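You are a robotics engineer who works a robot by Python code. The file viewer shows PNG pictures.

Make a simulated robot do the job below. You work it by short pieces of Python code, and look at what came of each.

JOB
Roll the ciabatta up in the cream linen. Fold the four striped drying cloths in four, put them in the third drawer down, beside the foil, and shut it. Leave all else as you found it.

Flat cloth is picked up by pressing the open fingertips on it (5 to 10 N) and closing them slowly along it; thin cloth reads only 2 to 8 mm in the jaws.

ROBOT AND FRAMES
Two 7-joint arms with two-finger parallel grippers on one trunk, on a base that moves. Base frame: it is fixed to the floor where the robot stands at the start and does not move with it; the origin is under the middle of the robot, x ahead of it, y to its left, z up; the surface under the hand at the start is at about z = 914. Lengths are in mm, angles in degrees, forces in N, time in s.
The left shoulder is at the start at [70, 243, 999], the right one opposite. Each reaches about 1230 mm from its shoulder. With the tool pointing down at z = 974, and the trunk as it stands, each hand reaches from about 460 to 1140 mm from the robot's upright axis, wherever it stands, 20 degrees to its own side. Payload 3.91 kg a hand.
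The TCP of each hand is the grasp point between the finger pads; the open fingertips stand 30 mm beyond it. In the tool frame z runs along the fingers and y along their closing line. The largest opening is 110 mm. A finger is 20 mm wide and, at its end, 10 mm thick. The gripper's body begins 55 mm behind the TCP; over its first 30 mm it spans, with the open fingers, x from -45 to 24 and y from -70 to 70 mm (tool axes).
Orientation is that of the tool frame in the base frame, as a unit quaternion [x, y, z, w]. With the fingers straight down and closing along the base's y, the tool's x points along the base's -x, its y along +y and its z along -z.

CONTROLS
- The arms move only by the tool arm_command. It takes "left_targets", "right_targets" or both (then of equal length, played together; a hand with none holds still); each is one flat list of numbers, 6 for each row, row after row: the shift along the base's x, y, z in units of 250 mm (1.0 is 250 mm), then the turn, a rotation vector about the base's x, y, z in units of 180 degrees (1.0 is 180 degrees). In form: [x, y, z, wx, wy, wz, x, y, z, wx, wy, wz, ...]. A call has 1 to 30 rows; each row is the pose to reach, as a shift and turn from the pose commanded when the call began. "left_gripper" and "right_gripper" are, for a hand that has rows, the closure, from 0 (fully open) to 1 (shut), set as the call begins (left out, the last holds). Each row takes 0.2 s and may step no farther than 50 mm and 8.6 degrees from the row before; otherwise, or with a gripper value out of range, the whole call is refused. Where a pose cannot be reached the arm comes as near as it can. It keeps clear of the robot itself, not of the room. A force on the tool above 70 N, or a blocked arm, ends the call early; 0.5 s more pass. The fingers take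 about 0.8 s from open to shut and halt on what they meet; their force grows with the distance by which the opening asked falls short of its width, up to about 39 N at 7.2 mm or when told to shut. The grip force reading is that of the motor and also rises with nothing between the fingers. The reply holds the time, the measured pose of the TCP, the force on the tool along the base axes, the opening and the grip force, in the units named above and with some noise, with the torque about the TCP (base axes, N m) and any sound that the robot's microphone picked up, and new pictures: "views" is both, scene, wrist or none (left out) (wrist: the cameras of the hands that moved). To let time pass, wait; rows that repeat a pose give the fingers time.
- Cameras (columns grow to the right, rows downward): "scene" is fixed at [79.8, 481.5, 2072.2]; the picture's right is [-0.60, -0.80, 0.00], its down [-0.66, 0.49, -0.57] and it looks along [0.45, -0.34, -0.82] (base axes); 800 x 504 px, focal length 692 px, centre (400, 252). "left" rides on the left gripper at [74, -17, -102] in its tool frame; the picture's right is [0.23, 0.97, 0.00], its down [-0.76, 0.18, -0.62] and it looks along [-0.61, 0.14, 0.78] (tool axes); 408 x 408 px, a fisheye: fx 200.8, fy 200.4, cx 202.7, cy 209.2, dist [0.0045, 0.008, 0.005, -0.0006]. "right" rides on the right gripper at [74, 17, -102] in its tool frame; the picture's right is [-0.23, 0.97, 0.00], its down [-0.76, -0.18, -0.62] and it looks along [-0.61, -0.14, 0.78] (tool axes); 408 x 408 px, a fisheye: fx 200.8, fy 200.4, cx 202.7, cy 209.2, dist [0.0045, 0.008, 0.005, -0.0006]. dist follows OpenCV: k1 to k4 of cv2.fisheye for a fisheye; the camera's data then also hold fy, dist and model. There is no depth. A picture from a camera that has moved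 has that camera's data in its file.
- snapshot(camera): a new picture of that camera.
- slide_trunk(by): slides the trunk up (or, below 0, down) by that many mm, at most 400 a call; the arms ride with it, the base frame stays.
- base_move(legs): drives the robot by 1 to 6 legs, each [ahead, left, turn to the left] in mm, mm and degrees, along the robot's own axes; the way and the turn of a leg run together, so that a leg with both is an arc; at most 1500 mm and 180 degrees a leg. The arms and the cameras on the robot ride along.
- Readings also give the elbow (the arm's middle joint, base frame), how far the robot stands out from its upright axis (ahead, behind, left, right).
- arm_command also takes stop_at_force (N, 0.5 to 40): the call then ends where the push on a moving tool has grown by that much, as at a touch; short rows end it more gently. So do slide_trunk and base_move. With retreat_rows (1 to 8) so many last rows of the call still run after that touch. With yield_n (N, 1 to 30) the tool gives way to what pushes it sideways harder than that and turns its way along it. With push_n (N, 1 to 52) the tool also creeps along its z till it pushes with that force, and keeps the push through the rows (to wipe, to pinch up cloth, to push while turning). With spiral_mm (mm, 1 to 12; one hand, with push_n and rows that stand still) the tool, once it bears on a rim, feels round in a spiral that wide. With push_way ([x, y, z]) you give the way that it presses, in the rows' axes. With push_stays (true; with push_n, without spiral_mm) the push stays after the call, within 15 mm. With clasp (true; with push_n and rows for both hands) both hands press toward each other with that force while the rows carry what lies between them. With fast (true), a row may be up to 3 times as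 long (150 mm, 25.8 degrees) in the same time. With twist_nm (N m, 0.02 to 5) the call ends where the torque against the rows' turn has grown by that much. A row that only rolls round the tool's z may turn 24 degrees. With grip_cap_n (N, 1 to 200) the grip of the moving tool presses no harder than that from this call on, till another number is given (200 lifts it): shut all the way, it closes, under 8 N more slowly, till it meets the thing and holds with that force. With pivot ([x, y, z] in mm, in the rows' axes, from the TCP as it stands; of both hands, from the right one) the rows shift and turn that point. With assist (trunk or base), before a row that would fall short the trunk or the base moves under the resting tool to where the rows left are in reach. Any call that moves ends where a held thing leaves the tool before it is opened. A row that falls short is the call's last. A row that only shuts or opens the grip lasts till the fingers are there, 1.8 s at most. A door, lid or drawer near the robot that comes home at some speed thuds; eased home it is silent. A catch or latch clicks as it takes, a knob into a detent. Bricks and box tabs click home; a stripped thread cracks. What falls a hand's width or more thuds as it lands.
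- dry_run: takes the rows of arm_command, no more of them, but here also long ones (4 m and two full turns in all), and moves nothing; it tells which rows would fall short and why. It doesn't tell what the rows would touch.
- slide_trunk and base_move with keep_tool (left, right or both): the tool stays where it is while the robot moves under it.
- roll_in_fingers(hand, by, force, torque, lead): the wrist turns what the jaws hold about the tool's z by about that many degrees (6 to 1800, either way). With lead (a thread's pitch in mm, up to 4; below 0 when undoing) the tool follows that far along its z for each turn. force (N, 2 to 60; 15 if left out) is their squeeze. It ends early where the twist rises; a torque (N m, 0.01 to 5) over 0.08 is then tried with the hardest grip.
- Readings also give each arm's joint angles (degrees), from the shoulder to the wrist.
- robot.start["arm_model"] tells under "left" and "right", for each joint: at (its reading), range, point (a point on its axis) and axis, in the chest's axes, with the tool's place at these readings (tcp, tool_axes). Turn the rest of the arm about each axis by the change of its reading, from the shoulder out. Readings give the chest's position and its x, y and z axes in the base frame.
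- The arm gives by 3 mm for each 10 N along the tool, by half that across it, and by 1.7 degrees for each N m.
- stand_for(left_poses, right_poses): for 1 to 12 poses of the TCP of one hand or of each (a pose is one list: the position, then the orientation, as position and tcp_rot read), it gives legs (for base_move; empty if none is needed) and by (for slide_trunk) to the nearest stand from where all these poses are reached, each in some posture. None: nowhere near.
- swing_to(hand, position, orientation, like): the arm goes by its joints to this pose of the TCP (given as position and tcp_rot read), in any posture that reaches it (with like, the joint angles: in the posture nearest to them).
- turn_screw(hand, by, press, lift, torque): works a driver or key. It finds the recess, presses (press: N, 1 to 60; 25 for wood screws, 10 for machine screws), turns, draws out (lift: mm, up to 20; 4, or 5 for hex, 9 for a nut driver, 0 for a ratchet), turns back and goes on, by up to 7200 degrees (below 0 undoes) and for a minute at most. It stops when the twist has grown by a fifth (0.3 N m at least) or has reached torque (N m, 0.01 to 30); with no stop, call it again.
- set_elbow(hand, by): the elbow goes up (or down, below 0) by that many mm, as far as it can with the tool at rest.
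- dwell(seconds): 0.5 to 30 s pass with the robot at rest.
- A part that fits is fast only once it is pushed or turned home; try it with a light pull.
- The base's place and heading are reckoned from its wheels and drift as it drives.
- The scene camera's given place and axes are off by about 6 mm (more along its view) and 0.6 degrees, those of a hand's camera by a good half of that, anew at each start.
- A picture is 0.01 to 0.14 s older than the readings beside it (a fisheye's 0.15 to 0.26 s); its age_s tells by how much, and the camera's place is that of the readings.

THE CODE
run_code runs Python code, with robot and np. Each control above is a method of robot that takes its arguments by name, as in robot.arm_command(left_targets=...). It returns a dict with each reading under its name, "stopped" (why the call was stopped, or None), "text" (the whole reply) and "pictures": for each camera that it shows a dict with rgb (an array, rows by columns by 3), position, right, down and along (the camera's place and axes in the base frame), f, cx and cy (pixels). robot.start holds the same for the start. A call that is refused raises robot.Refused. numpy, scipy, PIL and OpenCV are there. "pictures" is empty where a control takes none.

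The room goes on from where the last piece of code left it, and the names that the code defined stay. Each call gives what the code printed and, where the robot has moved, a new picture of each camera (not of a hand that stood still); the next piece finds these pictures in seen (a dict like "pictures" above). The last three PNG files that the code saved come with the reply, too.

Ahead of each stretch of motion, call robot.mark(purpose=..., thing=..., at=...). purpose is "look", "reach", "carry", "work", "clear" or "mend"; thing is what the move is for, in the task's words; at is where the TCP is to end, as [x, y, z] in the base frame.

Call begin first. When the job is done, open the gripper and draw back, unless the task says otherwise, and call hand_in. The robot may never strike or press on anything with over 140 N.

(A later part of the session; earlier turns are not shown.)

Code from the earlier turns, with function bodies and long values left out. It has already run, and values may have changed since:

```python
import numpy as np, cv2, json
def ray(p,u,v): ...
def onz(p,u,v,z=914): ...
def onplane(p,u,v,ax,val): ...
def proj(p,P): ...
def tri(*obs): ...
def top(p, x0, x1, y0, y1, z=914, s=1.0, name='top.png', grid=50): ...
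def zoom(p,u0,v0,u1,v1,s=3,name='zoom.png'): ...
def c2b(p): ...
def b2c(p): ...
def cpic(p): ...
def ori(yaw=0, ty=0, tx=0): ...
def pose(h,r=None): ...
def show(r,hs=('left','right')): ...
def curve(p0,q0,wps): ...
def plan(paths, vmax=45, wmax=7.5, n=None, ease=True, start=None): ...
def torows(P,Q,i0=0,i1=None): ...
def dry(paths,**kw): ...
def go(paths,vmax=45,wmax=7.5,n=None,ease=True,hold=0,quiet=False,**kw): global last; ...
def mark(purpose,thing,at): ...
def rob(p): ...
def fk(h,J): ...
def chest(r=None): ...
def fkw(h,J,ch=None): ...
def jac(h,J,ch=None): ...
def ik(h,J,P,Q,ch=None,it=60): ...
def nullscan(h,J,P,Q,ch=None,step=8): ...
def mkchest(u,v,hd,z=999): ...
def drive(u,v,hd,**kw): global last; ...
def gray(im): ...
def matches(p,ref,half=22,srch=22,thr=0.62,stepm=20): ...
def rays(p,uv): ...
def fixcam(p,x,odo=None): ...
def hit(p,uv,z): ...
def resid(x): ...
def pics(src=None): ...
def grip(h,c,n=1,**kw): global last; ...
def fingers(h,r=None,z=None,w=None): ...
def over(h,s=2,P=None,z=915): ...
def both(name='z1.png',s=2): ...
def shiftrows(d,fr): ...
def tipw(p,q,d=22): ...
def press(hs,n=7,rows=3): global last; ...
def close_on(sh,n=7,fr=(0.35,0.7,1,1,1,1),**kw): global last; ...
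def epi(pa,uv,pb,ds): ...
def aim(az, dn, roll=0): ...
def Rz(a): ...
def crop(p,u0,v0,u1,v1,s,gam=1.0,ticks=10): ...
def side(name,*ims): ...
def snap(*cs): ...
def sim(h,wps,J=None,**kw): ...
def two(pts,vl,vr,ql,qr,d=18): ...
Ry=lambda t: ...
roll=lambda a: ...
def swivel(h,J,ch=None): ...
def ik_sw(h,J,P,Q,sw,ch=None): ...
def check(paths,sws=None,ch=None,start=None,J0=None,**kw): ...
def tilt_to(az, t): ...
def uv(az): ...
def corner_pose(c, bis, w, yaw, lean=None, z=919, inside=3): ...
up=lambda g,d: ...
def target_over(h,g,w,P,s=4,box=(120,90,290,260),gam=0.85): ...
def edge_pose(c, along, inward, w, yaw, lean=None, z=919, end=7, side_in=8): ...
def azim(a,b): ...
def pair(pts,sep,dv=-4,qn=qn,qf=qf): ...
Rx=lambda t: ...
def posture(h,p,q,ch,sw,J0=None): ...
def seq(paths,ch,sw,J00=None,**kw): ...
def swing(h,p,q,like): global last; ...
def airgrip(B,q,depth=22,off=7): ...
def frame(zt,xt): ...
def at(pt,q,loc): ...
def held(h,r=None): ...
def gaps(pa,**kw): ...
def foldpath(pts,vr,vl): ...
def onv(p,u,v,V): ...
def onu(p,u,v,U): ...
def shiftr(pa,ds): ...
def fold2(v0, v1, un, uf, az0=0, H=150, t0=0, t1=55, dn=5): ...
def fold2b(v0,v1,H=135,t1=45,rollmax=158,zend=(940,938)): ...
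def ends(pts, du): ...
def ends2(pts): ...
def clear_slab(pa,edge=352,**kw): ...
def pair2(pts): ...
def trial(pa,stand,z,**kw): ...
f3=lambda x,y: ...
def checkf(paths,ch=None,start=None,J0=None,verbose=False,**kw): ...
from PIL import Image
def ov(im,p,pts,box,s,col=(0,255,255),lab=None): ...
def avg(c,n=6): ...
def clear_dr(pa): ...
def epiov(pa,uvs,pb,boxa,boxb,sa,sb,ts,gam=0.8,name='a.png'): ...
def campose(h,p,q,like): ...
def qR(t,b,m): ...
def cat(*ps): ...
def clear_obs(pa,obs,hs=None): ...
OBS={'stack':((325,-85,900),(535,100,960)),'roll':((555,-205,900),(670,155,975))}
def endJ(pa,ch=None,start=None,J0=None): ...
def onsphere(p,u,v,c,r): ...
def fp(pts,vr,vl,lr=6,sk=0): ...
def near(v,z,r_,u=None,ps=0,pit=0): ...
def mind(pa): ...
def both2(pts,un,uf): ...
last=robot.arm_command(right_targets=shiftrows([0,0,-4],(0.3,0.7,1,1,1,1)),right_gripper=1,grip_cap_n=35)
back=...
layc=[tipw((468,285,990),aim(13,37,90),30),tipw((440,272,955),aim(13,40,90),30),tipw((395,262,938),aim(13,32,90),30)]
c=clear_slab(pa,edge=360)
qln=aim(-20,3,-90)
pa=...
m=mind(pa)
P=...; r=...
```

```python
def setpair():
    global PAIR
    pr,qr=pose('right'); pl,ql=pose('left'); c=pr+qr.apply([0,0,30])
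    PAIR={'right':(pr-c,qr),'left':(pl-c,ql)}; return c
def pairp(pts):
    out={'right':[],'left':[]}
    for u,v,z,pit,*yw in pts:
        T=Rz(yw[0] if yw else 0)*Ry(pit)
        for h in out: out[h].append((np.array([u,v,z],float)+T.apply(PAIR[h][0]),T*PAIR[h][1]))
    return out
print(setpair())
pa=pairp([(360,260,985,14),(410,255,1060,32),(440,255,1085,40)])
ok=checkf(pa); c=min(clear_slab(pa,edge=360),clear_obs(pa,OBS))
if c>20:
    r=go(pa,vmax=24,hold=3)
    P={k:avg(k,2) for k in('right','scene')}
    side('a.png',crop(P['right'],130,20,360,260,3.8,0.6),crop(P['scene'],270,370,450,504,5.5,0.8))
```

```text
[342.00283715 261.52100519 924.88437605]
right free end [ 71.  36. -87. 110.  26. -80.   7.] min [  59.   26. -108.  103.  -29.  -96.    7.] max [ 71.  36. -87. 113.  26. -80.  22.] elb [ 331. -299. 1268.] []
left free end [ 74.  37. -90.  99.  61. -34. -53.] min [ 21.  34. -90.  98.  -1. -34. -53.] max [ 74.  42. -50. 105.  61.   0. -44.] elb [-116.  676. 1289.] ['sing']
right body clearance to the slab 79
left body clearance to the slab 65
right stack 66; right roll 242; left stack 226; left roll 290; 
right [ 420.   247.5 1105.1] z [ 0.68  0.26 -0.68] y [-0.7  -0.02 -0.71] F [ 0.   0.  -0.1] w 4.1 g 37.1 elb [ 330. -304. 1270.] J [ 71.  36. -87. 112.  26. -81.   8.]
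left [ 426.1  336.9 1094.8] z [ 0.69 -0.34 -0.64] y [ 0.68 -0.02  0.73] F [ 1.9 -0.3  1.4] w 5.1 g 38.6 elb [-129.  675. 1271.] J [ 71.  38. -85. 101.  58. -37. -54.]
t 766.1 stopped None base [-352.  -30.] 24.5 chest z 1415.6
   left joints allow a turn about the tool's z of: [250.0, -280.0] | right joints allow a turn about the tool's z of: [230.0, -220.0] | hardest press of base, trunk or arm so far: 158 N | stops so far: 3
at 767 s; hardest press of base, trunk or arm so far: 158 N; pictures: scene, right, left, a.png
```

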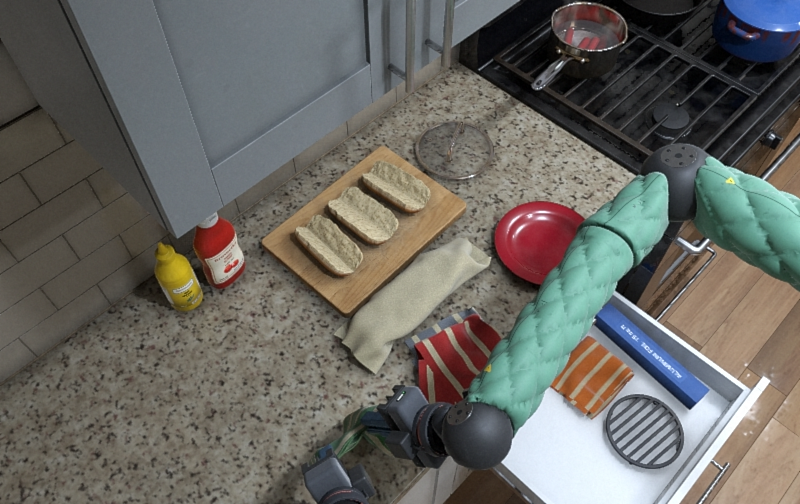

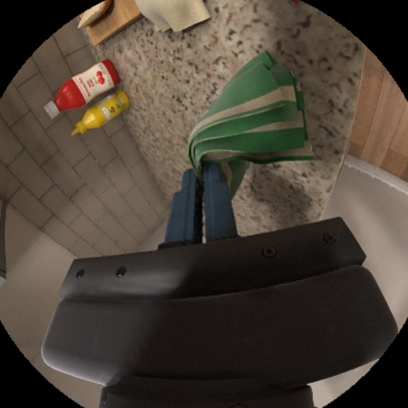

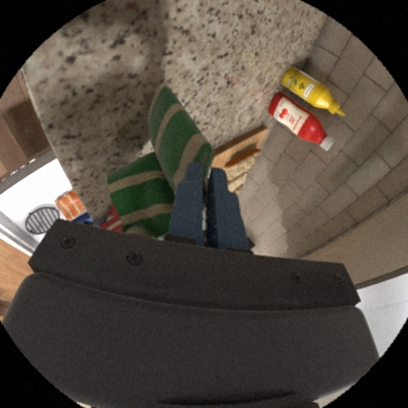

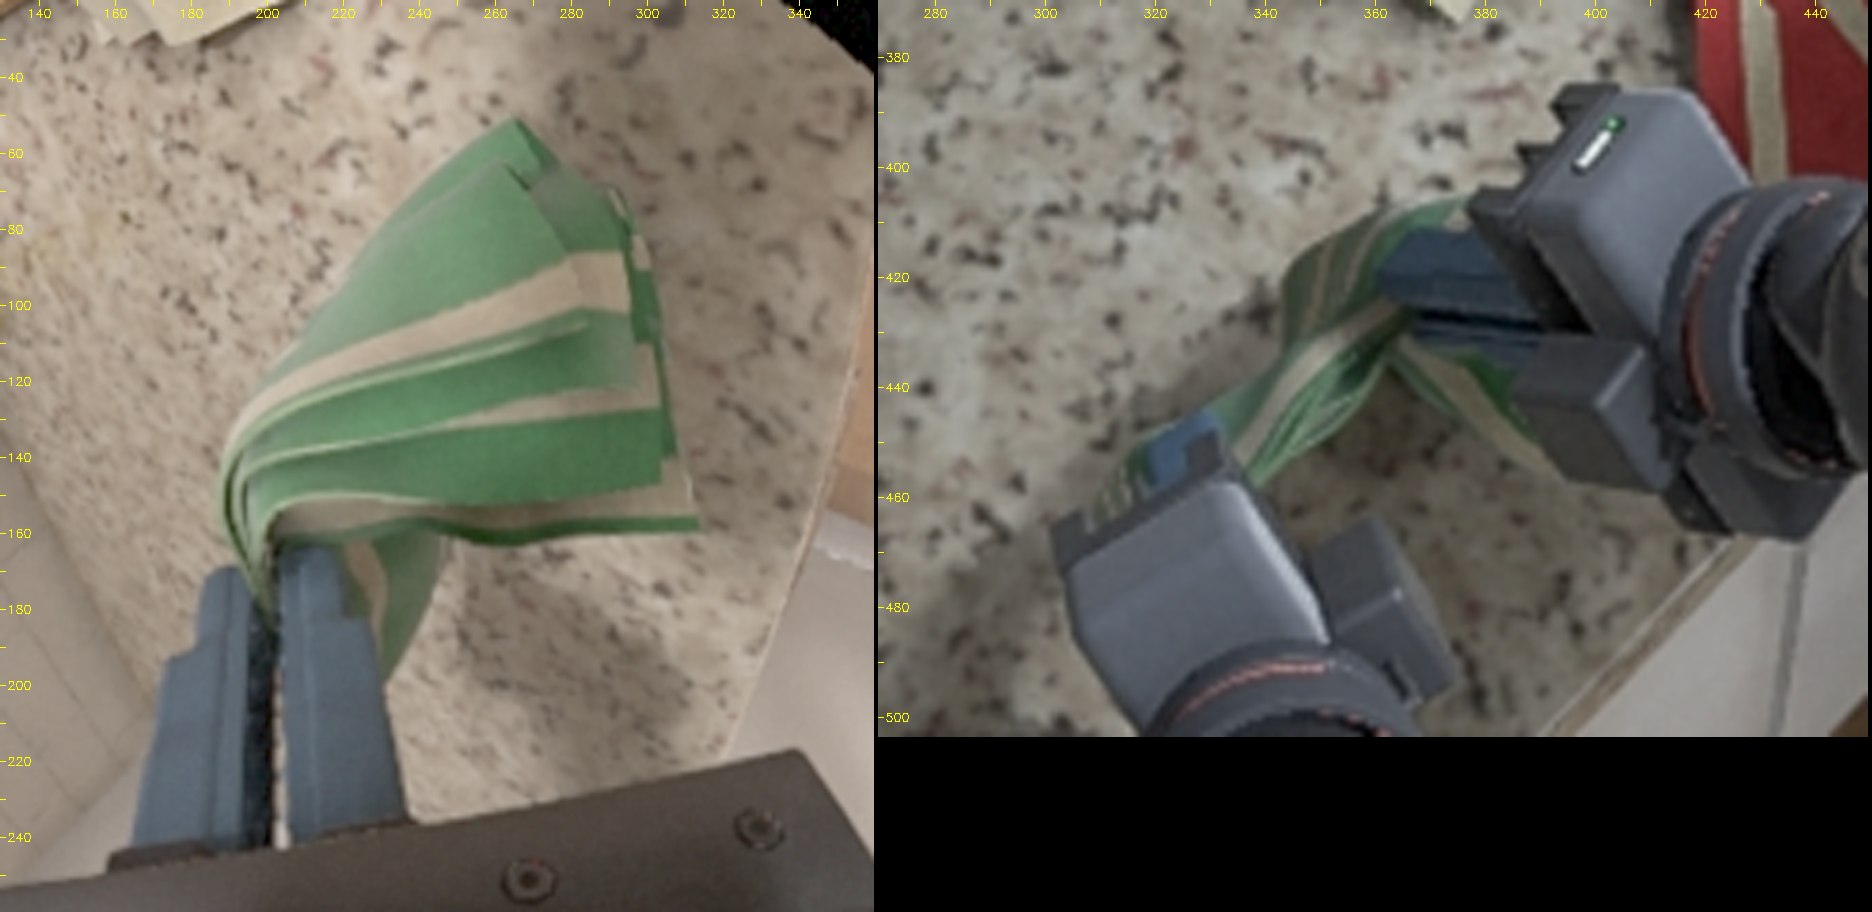

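```python
pa=pairp([(445,245,1045,36),(445,285,1005,35),(438,340,968,35),(410,380,946,32)])
ok=checkf(pa); c=min(clear_slab(pa,edge=360),clear_obs(pa,OBS))
if c>12:
    r=go(pa,vmax=16,hold=2)
    P={k:avg(k,2) for k in('right','scene')}
    side('a.png',crop(P['right'],100,10,330,250,3.8,0.6),crop(P['scene'],230,390,410,504,5.5,0.8))
```

```text
right free end [ 63.  20. -93.  94.   9. -78.  14.] min [ 63.  20. -93.  94.   9. -80.   7.] max [ 71.  37. -87. 111.  26. -76.  14.] elb [ 304. -161. 1181.] []
left free end [ 65.  44. -93.  90.  65. -13. -71.] min [ 65.  36. -93.  90.  51. -37. -71.] max [ 71.  44. -85. 100.  65. -13. -53.] elb [-185.  697. 1240.] ['sing']
right body clearance to the slab 42
left body clearance to the slab 29
right stack 87; right roll 177; left stack 219; left roll 258; 
right [386.7 372.2 964.7] z [ 0.77  0.25 -0.59] y [-0.6  -0.02 -0.8 ] F [-0.1  1.4 -0.1] w 4.1 g 36.9 elb [ 302. -167. 1185.] J [ 64.  21. -93.  95.   9. -79.  14.]
left [395.  462.9 954.6] z [ 0.76 -0.34 -0.55] y [ 0.58 -0.02  0.82] F [ 2.2 -1.1  1.7] w 5.1 g 38.8 elb [-197.  696. 1238.] J [ 64.  44. -92.  92.  63. -15. -70.]
t 772.0 stopped None base [-352.  -30.] 24.5 chest z 1416.0
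   left joints allow a turn about the tool's z of: [270.0, -300.0] | right joints allow a turn about the tool's z of: [210.0, -230.0] | hardest press of base, trunk or arm so far: 158 N | stops so far: 3
at 772 s; hardest press of base, trunk or arm so far: 158 N; pictures: scene, right, left, a.png
```

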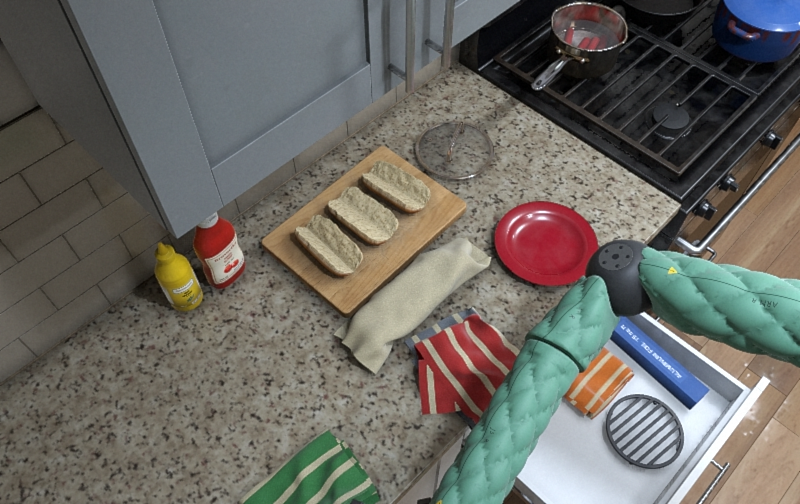

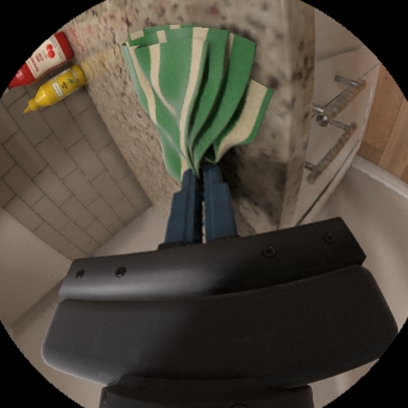

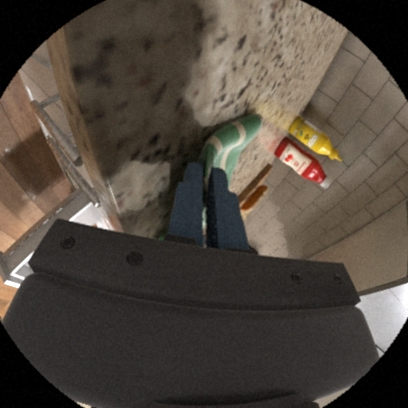

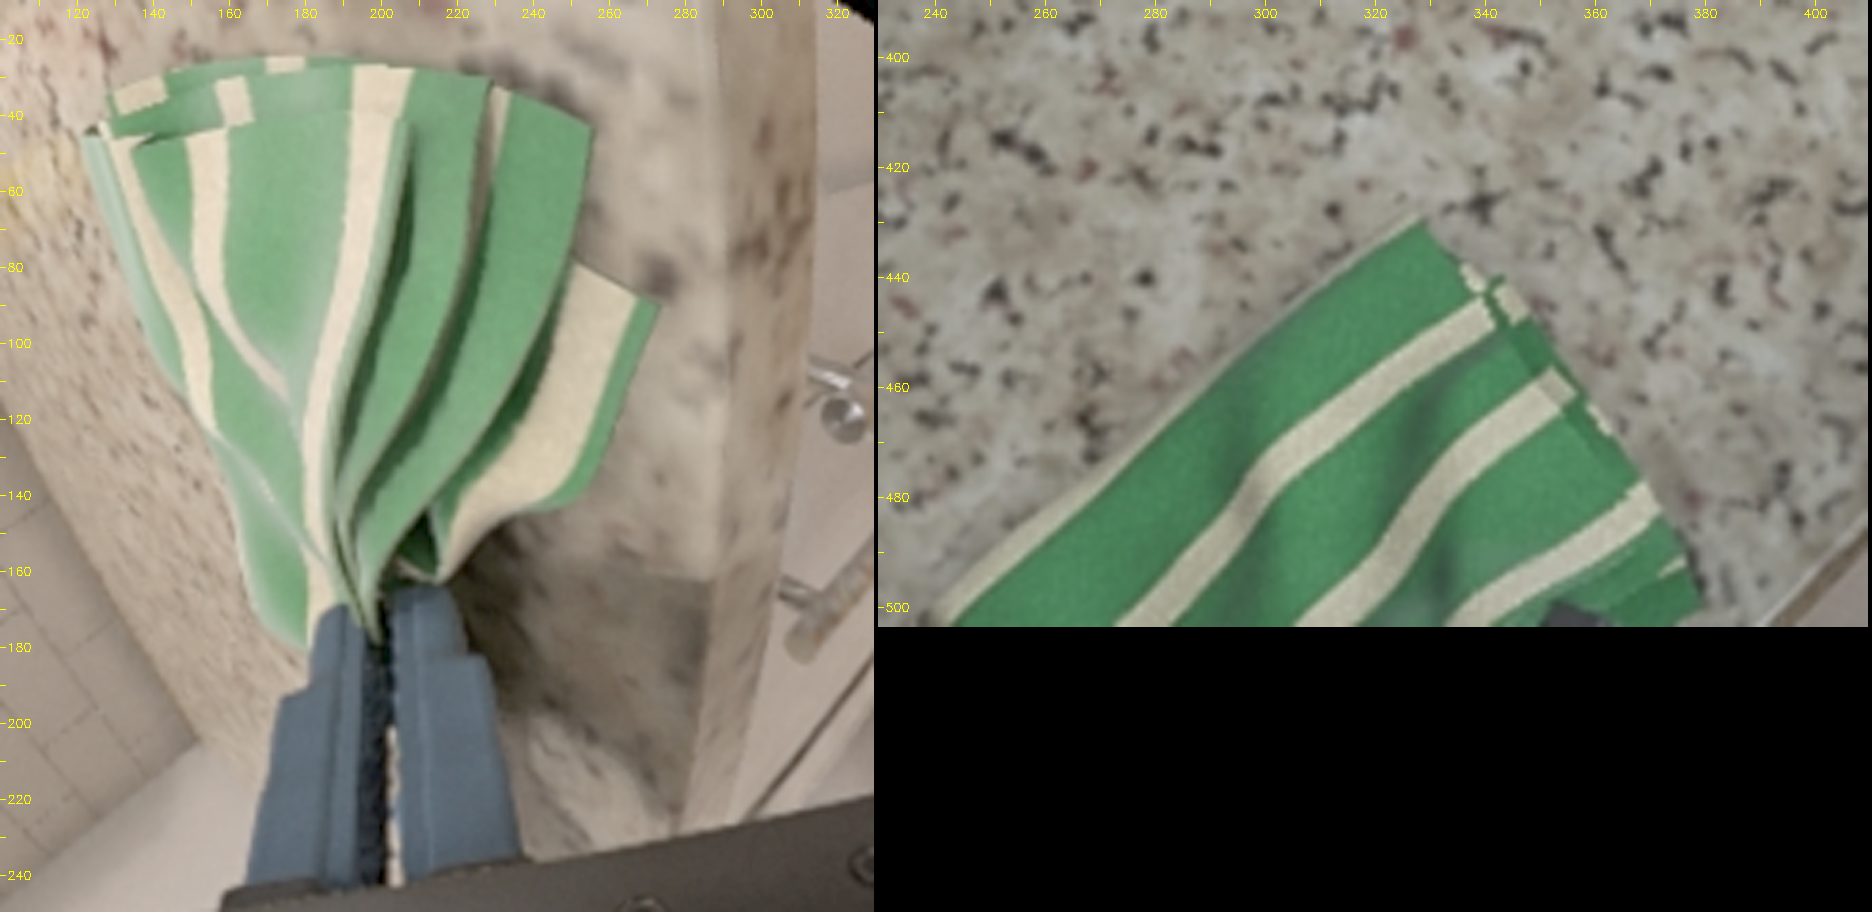

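```python
pa=pairp([(378,398,932,17),(342,405,924,0)])
ok=checkf(pa); c=min(clear_slab(pa,edge=358),clear_obs(pa,OBS))
if c>12:
    r=go(pa,vmax=14,hold=2)
    P={k:avg(k,3) for k in('right','scene')}
    im=crop(P['right'],110,10,290,250,4,0.6); ov(im,P['right'],[[360,v,z] for v in range(290,420,20) for z in(914,886)],(110,10),4,lab=[v for v in range(290,420,20) for z in(0,1)])
    side('a.png',im,crop(P['scene'],260,420,410,504,6,0.8))
```

```text
right free end [  61.   11. -107.   88.  -23.  -94.   22.] min [  61.   11. -107.   88.  -23.  -94.   14.] max [ 63.  20. -93.  94.   9. -78.  22.] elb [ 269.  -89. 1144.] []
left free end [ 36.  46. -66.  90.  41.  14. -78.] min [ 36.  44. -93.  90.  41. -13. -78.] max [ 65.  47. -66.  91.  66.  14. -69.] elb [-313.  660. 1100.] ['sing']
right body clearance to the slab 45
left body clearance to the slab 26
right stack 152; right roll 216; left stack 340; left roll 341; 
right [312.5 397.1 925.8] z [ 0.96  0.26 -0.09] y [-0.09 -0.02 -1.  ] F [ 0.1 -0.3  0.4] w 4.1 g 37.0 elb [ 266.  -96. 1143.] J [  60.   12. -107.   89.  -24.  -95.   22.]
left [327.4 485.6 927.8] z [ 0.94 -0.34 -0.03] y [ 0.03 -0.01  1.  ] F [13.6 -1.7 13.4] w 4.9 g 38.8 elb [-318.  657. 1102.] J [ 36.  46. -65.  91.  45.  15. -82.]
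t 774.0 stopped None base [-352.  -30.] 24.5 chest z 1415.7
   left joints allow a turn about the tool's z of: [180.0, -270.0] | right joints allow a turn about the tool's z of: [190.0, -230.0] | hardest press of base, trunk or arm so far: 158 N | stops so far: 3
at 774 s; hardest press of base, trunk or arm so far: 158 N; pictures: scene, right, left, a.png
```

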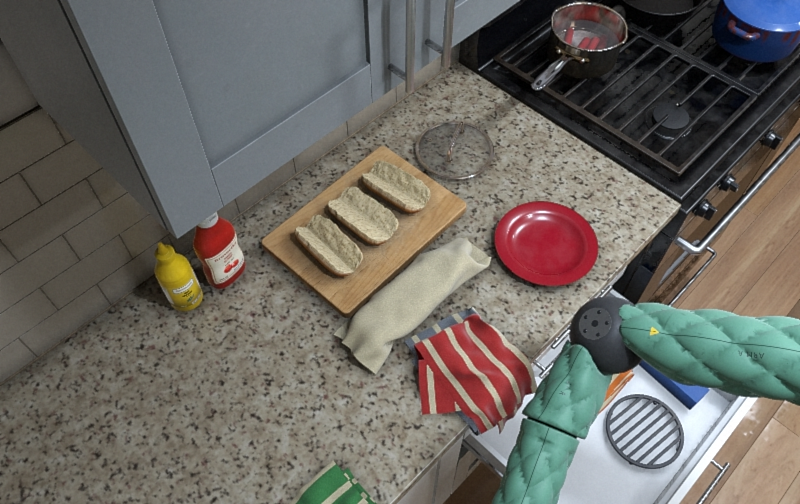

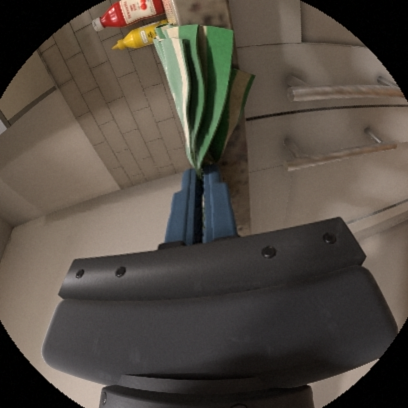

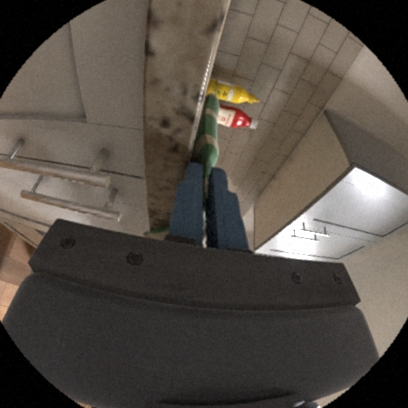

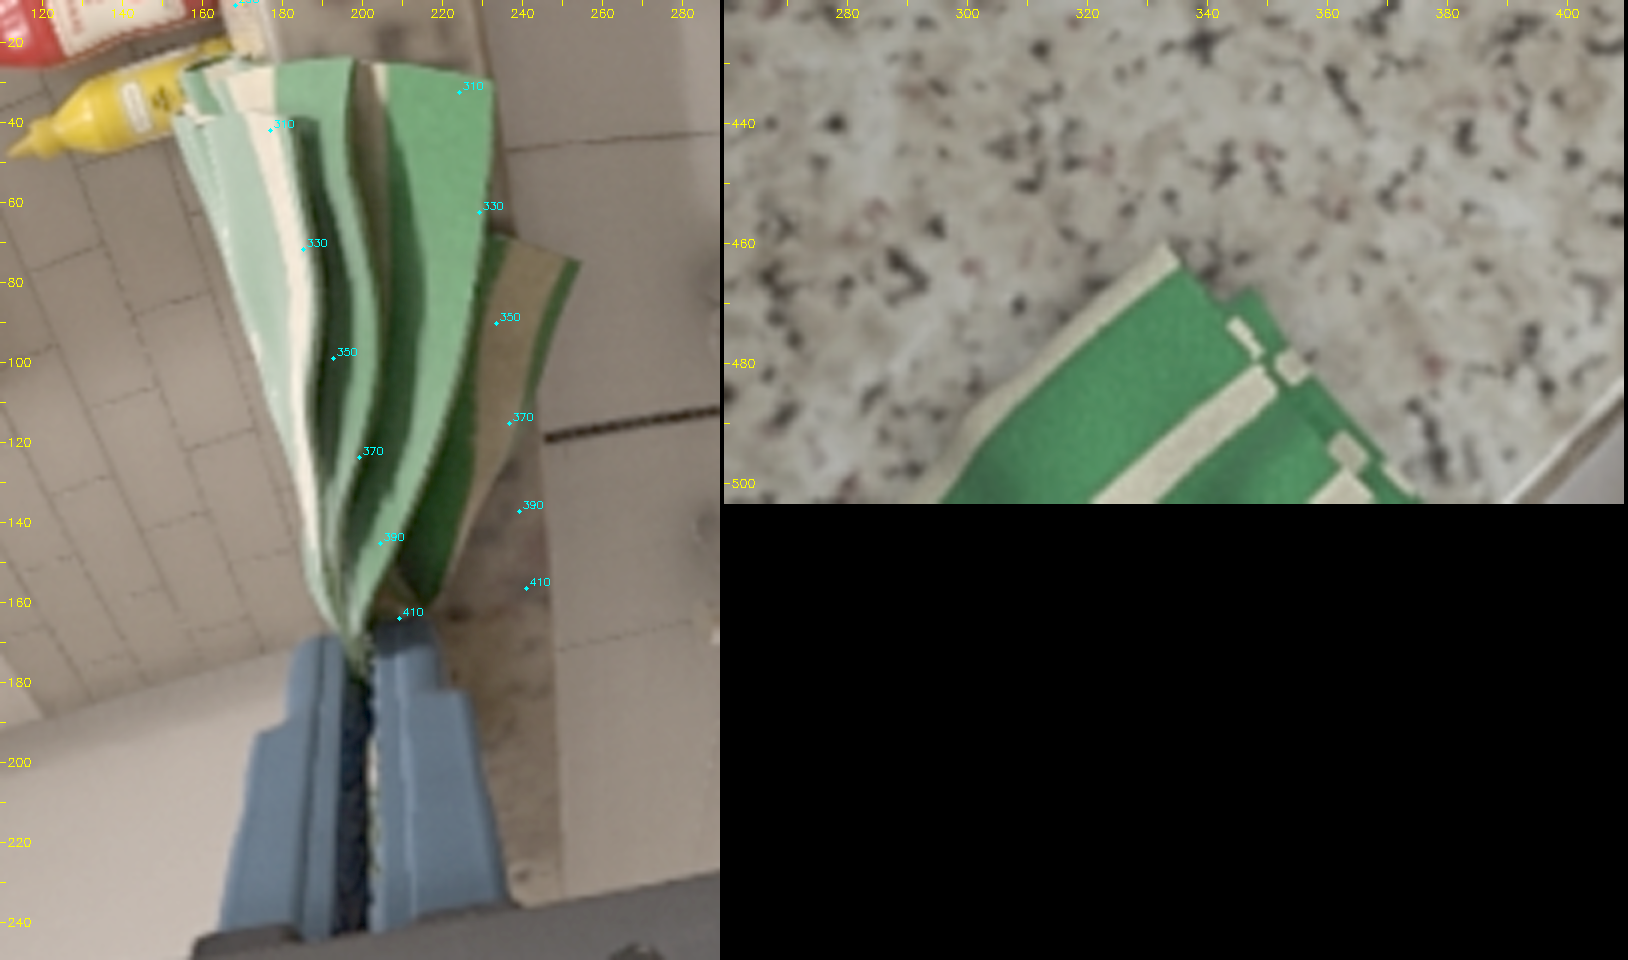

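```python
S=snap('scene','left','right')
print(type(S))
print(last['text'])
```

```text
<class 'dict'>
time: 774.0
left_position: [253.9, 527.8, 927.8]
left_tcp_rot: [0.556, 0.454, 0.441, 0.538]
left_ft_force: [13.7, 0.3, 13.4]
left_mean force: [14.24, 0.39, 14.04]
left_moment: [0.05, -0.09, 0.18]
left_width: 4.9
left_grip_force: 38.8
left_joint angles: [35.6, 46.4, -65.3, 91.2, 44.9, 14.8, -82.0]
left_elbow: [-409.9, 604.0, 1102.0]
right_position: [251.9, 438.1, 925.8]
right_tcp_rot: [0.616, -0.407, 0.371, -0.563]
right_ft_force: [0.1, -0.3, 0.4]
right_mean force: [0.29, -0.06, 0.31]
right_moment: [-0.05, 0.1, -0.01]
right_width: 4.1
right_grip_force: 37.0
right_joint angles: [60.5, 11.7, -106.6, 89.1, -23.7, -94.9, 21.6]
right_elbow: [277.0, -57.0, 1143.0]
left joints allow a turn about the tool's z of: [180.0, -270.0]
right joints allow a turn about the tool's z of: [190.0, -230.0]
trunk travel left (down, up): [-861.0, 79.0]
robot x, y, heading: [-344.3, -80.9, 32.8]
stands out: [860.0, 270.0, 710.0, 400.0]
chest position: [-333.2, -69.2, 1415.7]
chest axes: [[0.8396, 0.5432, -0.0091], [-0.5432, 0.8396, -0.0022], [0.0064, 0.0068, 1.0]]
hardest press of base, trunk or arm so far: 158 N
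stops so far: 3
at 774 s; hardest press of base, trunk or arm so far: 158 N; pictures: none, as the robot has not moved
```

```python
Image.fromarray(S['scene']['rgb']).save('s.png')
side('w.png',crop(S['left'],0,0,408,408,2,0.8,20),crop(S['right'],0,0,408,408,2,0.8,20))
```

```text
at 774 s; hardest press of base, trunk or arm so far: 158 N; pictures: s.png, w.png
```

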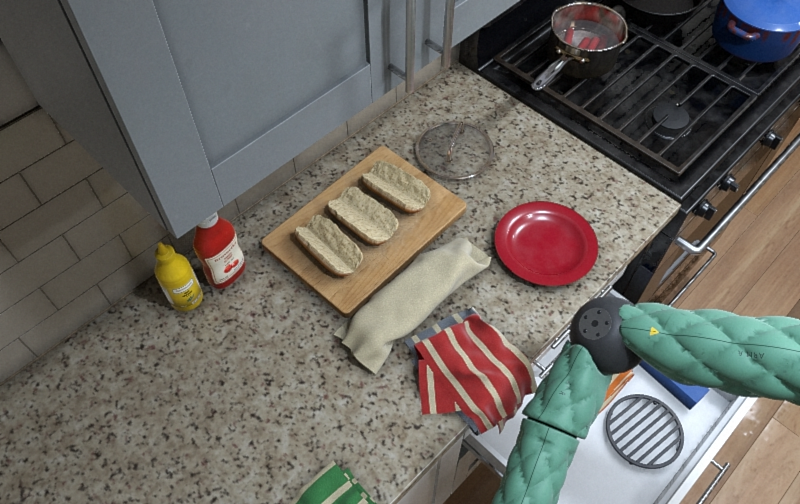

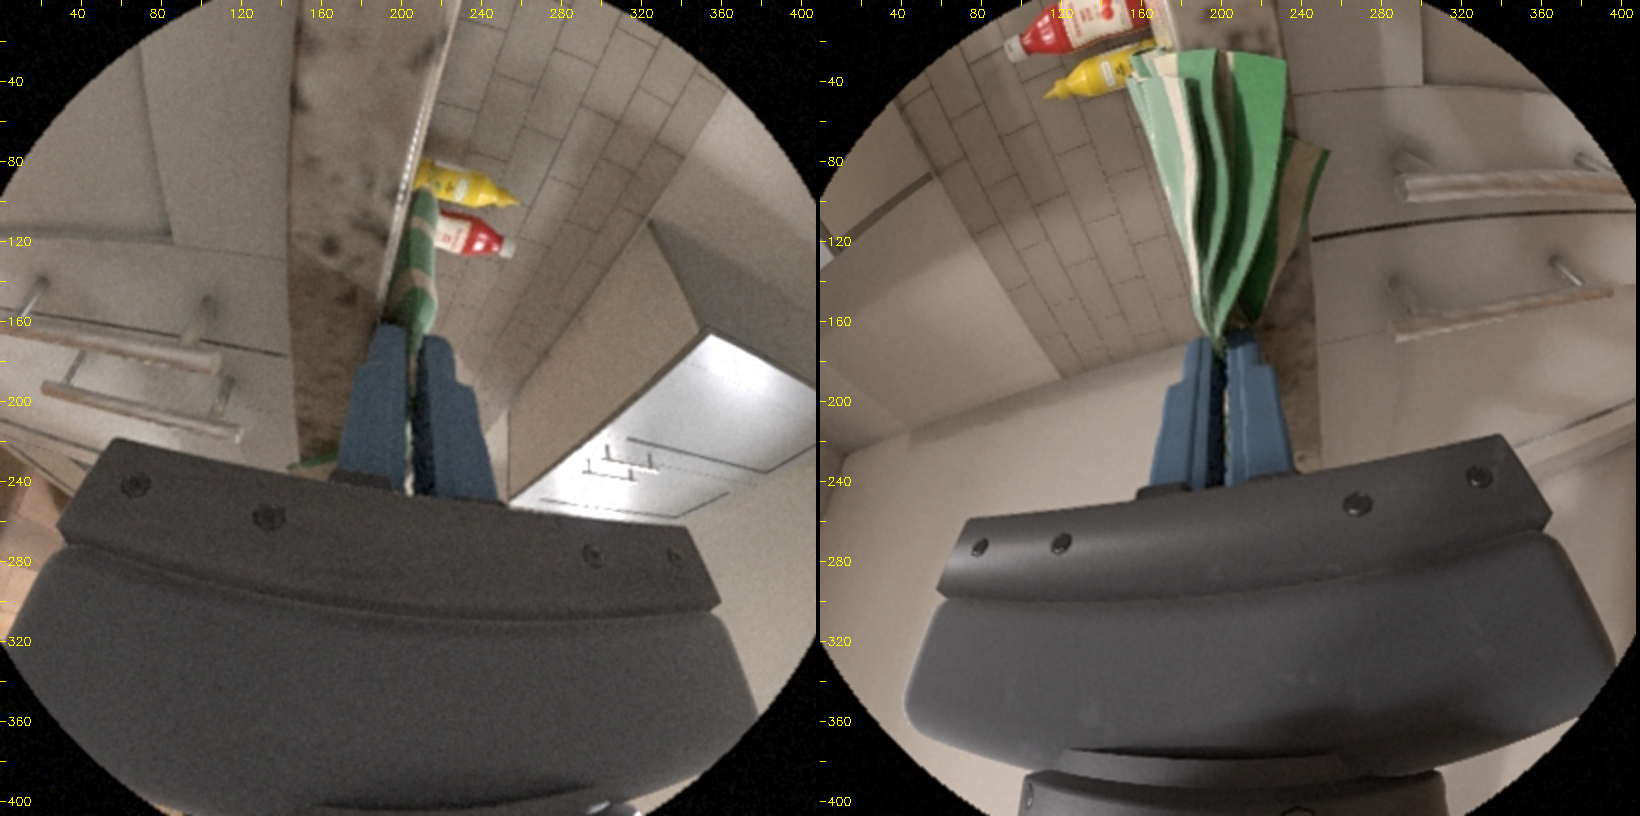

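```python
Ar=avg('right',8); Al=avg('left',8); As=avg('scene',4)
side('a.png',crop(Ar,140,10,280,250,6,0.6),crop(Al,130,70,270,260,6,0.6))
for h,P in (('right',Ar),('left',Al)):
    print(h,np.round(P['position']),np.round(P['along'],2),np.round(P['right'],2),np.round(P['down'],2))
show(last)
Image.fromarray(crop(As,270,430,420,504,7,0.9)).save('b.png')
```

```text
right [230. 299. 917.] [0.61 0.79 0.07] [-0.15  0.2  -0.97] [-0.78  0.58  0.24]
left [260. 584. 918.] [ 0.53 -0.84  0.11] [0.11 0.2  0.97] [-0.84 -0.51  0.2 ]
left [327.4 485.6 927.8] z [ 0.94 -0.34 -0.03] y [ 0.03 -0.01  1.  ] F [13.6 -1.7 13.4] w 4.9 g 38.8 elb [-318.  657. 1102.] J [ 36.  46. -65.  91.  45.  15. -82.]
right [312.5 397.1 925.8] z [ 0.96  0.26 -0.09] y [-0.09 -0.02 -1.  ] F [ 0.1 -0.3  0.4] w 4.1 g 37.0 elb [ 266.  -96. 1143.] J [  60.   12. -107.   89.  -24.  -95.   22.]
t 774.0 stopped None base [-352.  -30.] 24.5 chest z 1415.7
   left joints allow a turn about the tool's z of: [180.0, -270.0] | right joints allow a turn about the tool's z of: [190.0, -230.0] | hardest press of base, trunk or arm so far: 158 N | stops so far: 3
at 774 s; hardest press of base, trunk or arm so far: 158 N; pictures: a.png, b.png
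```

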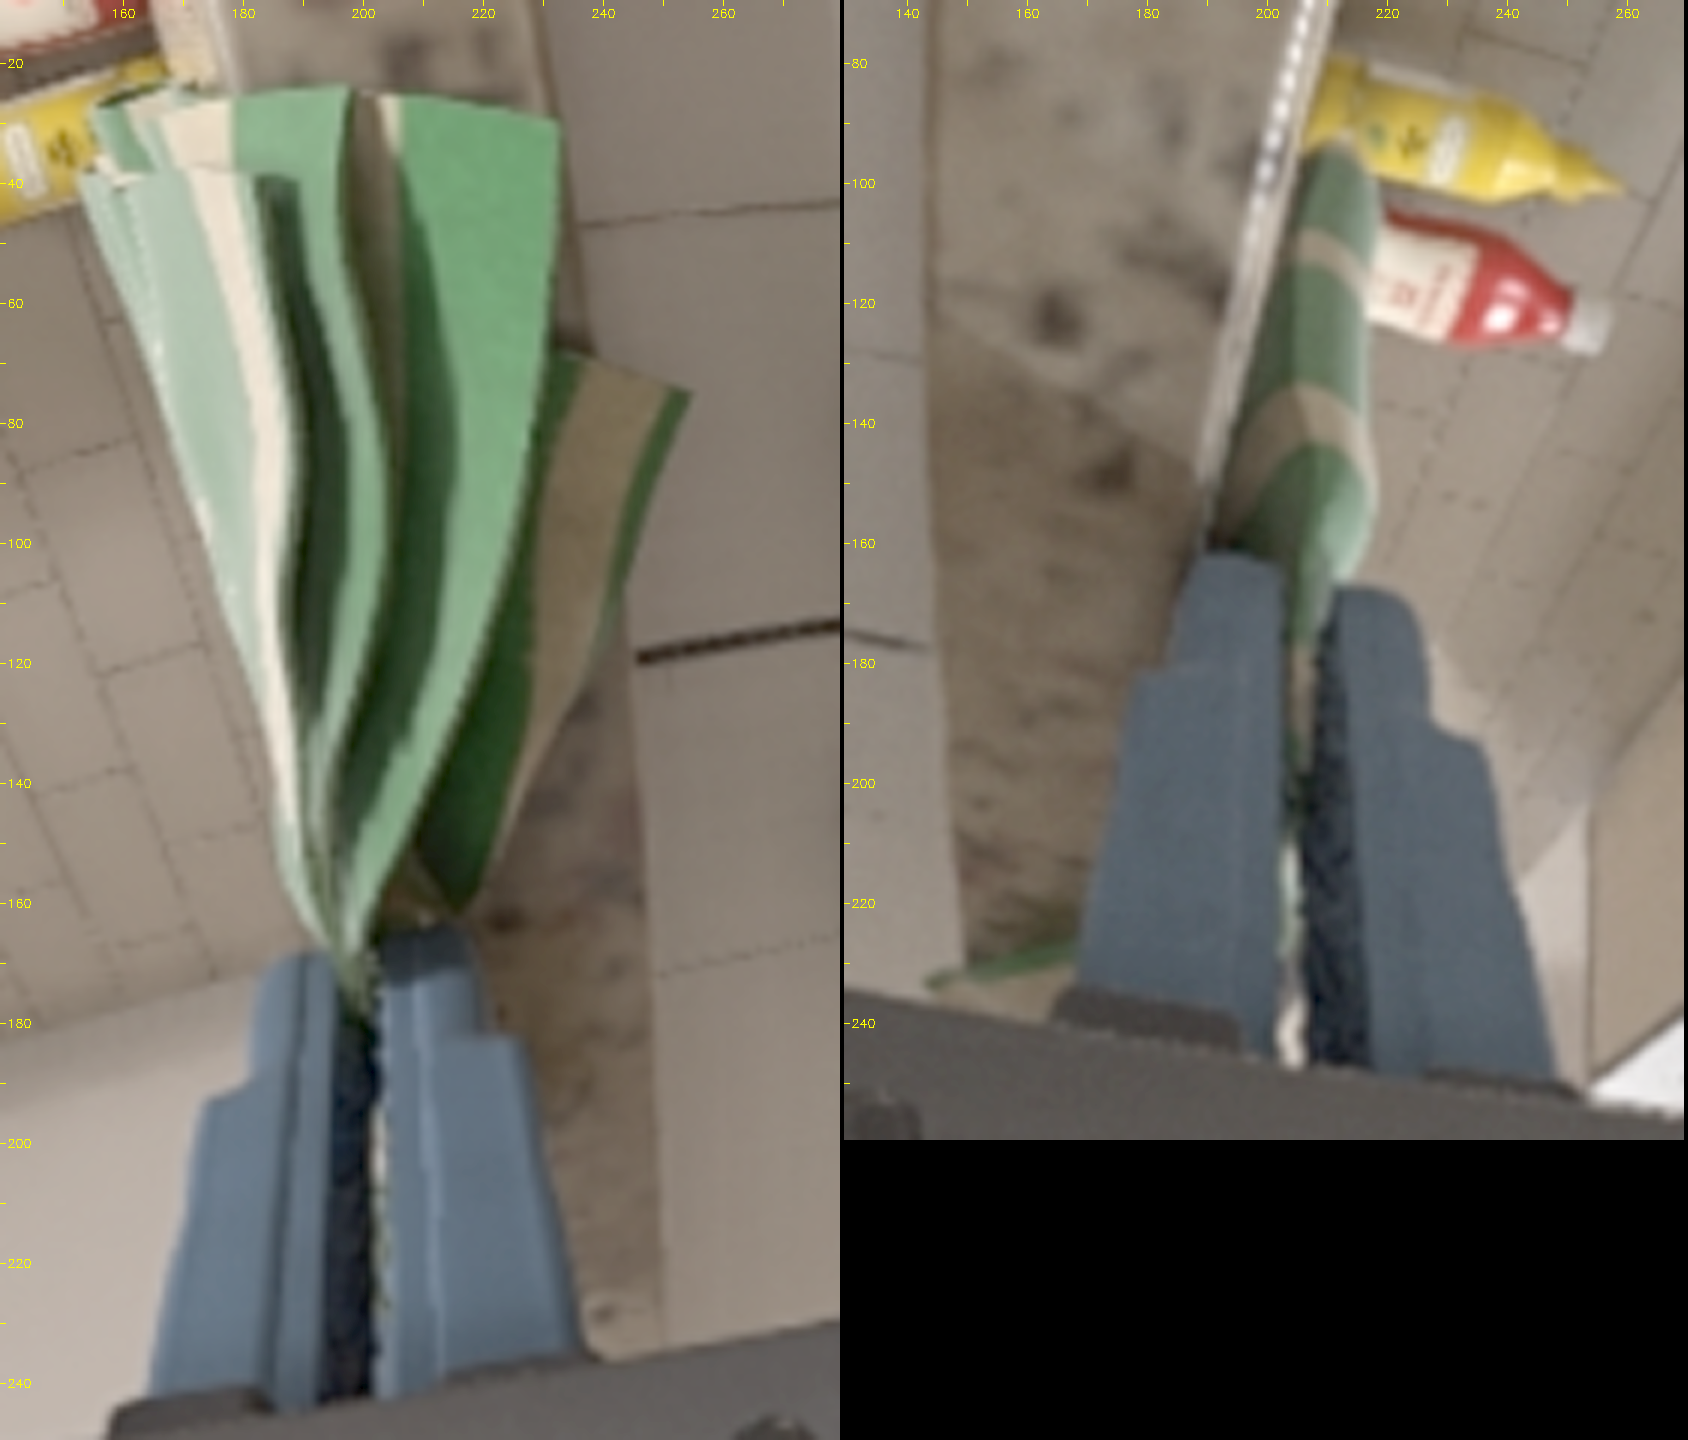

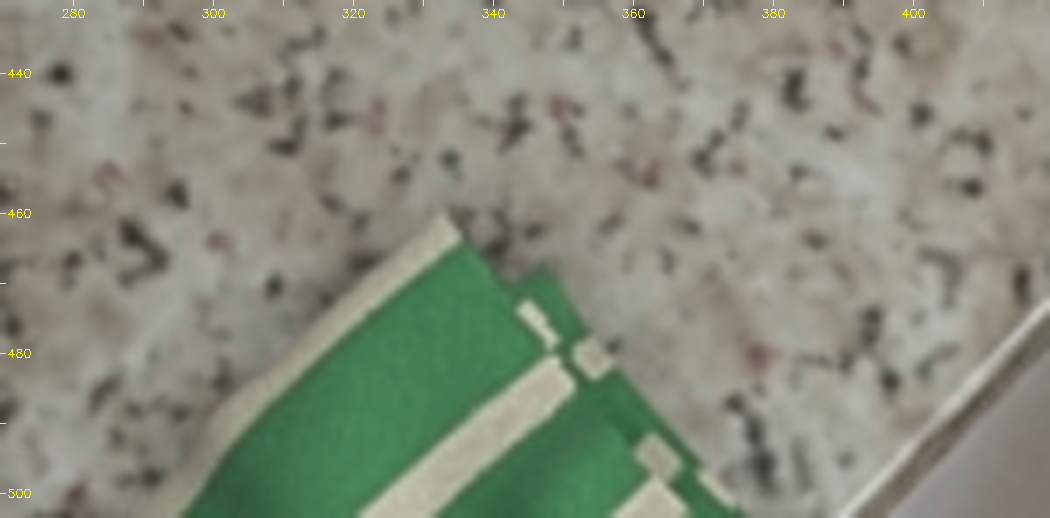

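```python
print('lowest corner',tri((Ar,254.5,75),(Al,143,233.5)))
for nm,uv in dict(c3=(232,30),c2=(198,24),c1=(189,40),kink=(218,160),k2=(208,152),side4=(232,68)).items():
    print(nm,[np.round(onu(Ar,*uv,U)).tolist() for U in (315,325,335,345,357)])
print(onz(As['scene'] if 'scene' in As else As,333,461,925),onz(As,347,468,916),onz(As,377,503,916),onz(As,390,504,914),onz(As,420,473,914))
```

```text
lowest corner (array([359.2, 340.5, 873.5]), [2.7, 2.7])
c3 [[315.0, 306.0, 893.0], [325.0, 306.0, 891.0], [335.0, 307.0, 888.0], [345.0, 308.0, 885.0], [357.0, 309.0, 882.0]]
c2 [[315.0, 301.0, 906.0], [325.0, 301.0, 904.0], [335.0, 301.0, 903.0], [345.0, 301.0, 902.0], [357.0, 302.0, 900.0]]
c1 [[315.0, 306.0, 910.0], [325.0, 307.0, 910.0], [335.0, 308.0, 909.0], [345.0, 309.0, 908.0], [357.0, 310.0, 907.0]]
kink [[315.0, 370.0, 910.0], [325.0, 378.0, 909.0], [335.0, 387.0, 908.0], [345.0, 395.0, 907.0], [357.0, 405.0, 906.0]]
k2 [[315.0, 363.0, 914.0], [325.0, 371.0, 914.0], [335.0, 378.0, 914.0], [345.0, 386.0, 913.0], [357.0, 395.0, 913.0]]
side4 [[315.0, 322.0, 896.0], [325.0, 325.0, 893.0], [335.0, 327.0, 891.0], [345.0, 330.0, 889.0], [357.0, 333.0, 886.0]]
[481.  296.4 925. ] [458.4 286.1 916. ] [382.1 289.5 916. ] [366.5 275.2 914. ] [367.4 204.7 914. ]
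at 774 s; hardest press of base, trunk or arm so far: 158 N; pictures: none, as the robot has not moved
```

```python
pl,ql=pose('left'); pr,qr=pose('right')
pa={'left':[(pl+[2,0,11],ql)],'right':[(pr+[5,0,14],qr)]}
checkf(pa)
mark('mend','green striped cloth',pr+[5,0,14])
go(pa,vmax=8,hold=1)
grip('right',1-15/110,n=3)
Ar=avg('right',6); Al=avg('left',6)
side('a.png',crop(Ar,140,10,280,250,5,0.6),crop(Al,130,70,270,260,5,0.6))
```

```text
left free end [ 37.  46. -66.  91.  45.  14. -81.] min [ 36.  46. -67.  90.  45.  14. -81.] max [ 37.  46. -66.  91.  45.  15. -81.] elb [-310.  663. 1104.] ['sing']
right free end [  61.   12. -106.   89.  -23.  -94.   21.] min [  60.   11. -107.   88.  -23.  -94.   21.] max [  61.   12. -106.   89.  -23.  -94.   22.] elb [ 271.  -93. 1149.] []
left [326.9 485.2 934.3] z [ 0.94 -0.34 -0.06] y [ 0.05 -0.02  1.  ] F [ 2.9 -1.4  2.1] w 5.1 g 39.3 elb [-320.  661. 1107.] J [ 36.  47. -65.  92.  45.  13. -82.]
right [318.  397.4 940.4] z [ 0.96  0.26 -0.09] y [-0.09 -0.02 -1.  ] F [0.1 0.2 0. ] w 4.1 g 36.7 elb [ 273.  -98. 1153.] J [  62.   12. -106.   90.  -23.  -95.   21.]
t 775.7 stopped None base [-352.  -30.] 24.5 chest z 1415.4
   left joints allow a turn about the tool's z of: [180.0, -270.0] | right joints allow a turn about the tool's z of: [190.0, -230.0] | hardest press of base, trunk or arm so far: 158 N | stops so far: 3
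right [317.8 397.2 940.1] z [ 0.96  0.26 -0.09] y [-0.09 -0.02 -1.  ] F [-0.2  0.   0.5] w 15.1 g 0.0 elb [ 273.  -98. 1153.] J [  62.   12. -106.   90.  -23.  -95.   21.]
t 777.0 stopped None base [-352.  -30.] 24.5 chest z 1415.4
   right joints allow a turn about the tool's z of: [190.0, -230.0] | hardest press of base, trunk or arm so far: 158 N | stops so far: 3
at 777 s; hardest press of base, trunk or arm so far: 158 N; pictures: scene, right, left, a.png
```

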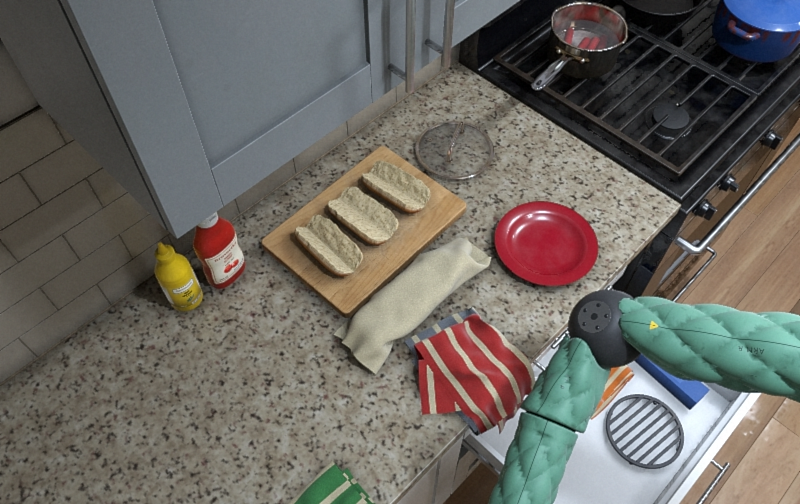

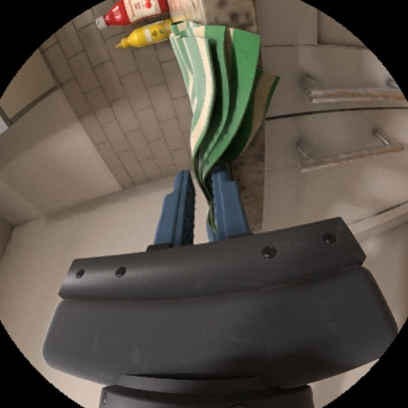

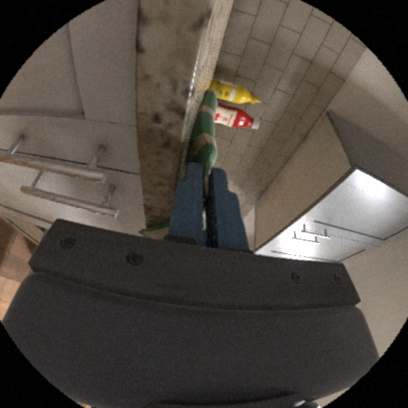

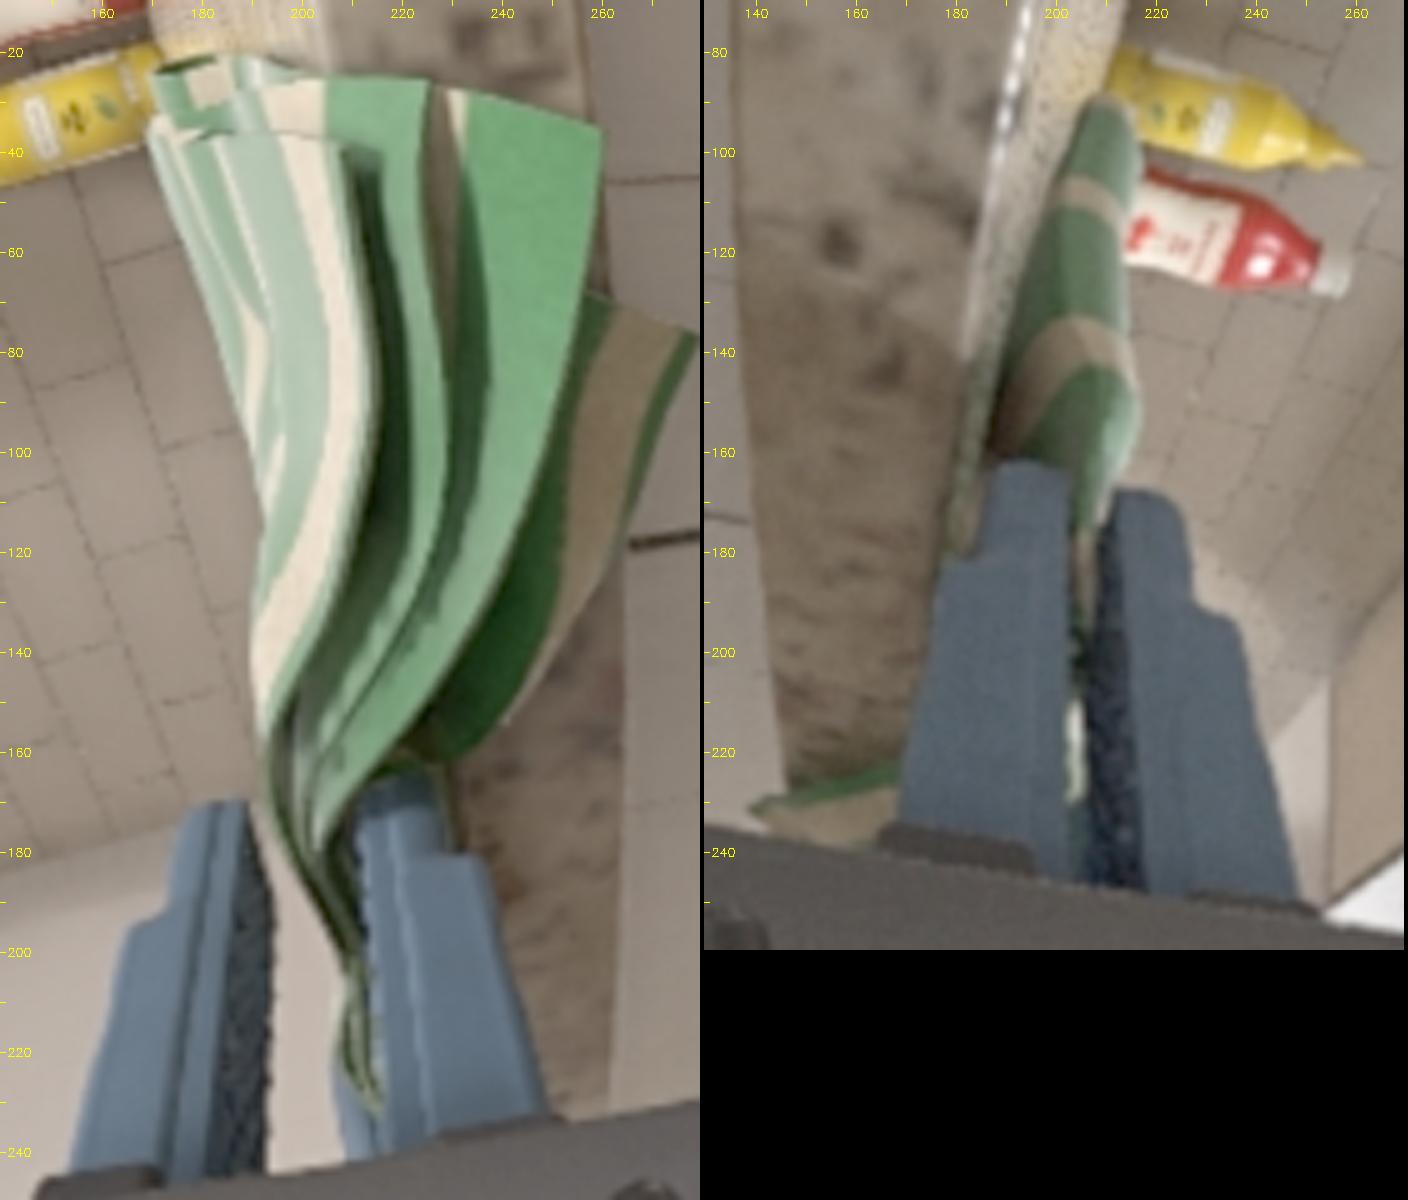

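```python
Ar=avg('right',14)
side('a.png',crop(Ar,180,125,260,245,11,0.5))
p,q=pose('right')
for nm,P in dict(tipA=[10,7.5,30],tipB=[-10,7.5,30],tipC=[10,17.5,30],tipD=[-10,17.5,30]).items(): print(nm,np.round(p+q.apply(P)),np.round(proj(Ar,p+q.apply(P))))
print(np.round(proj(Ar,[[358,v,914] for v in range(300,520,20)])))
```

```text
tipA [349. 395. 930.] [208. 164.]
tipB [343. 414. 930.] [213. 187.]
tipC [348. 395. 920.] [221. 162.]
tipD [342. 414. 920.] [226. 184.]
[[200.  21.]
 [207.  54.]
 [213.  84.]
 [219. 112.]
 [223. 136.]
 [226. 157.]
 [229. 175.]
 [231. 190.]
 [233. 203.]
 [234. 214.]
 [236. 223.]]
at 777 s; hardest press of base, trunk or arm so far: 158 N; pictures: a.png
```

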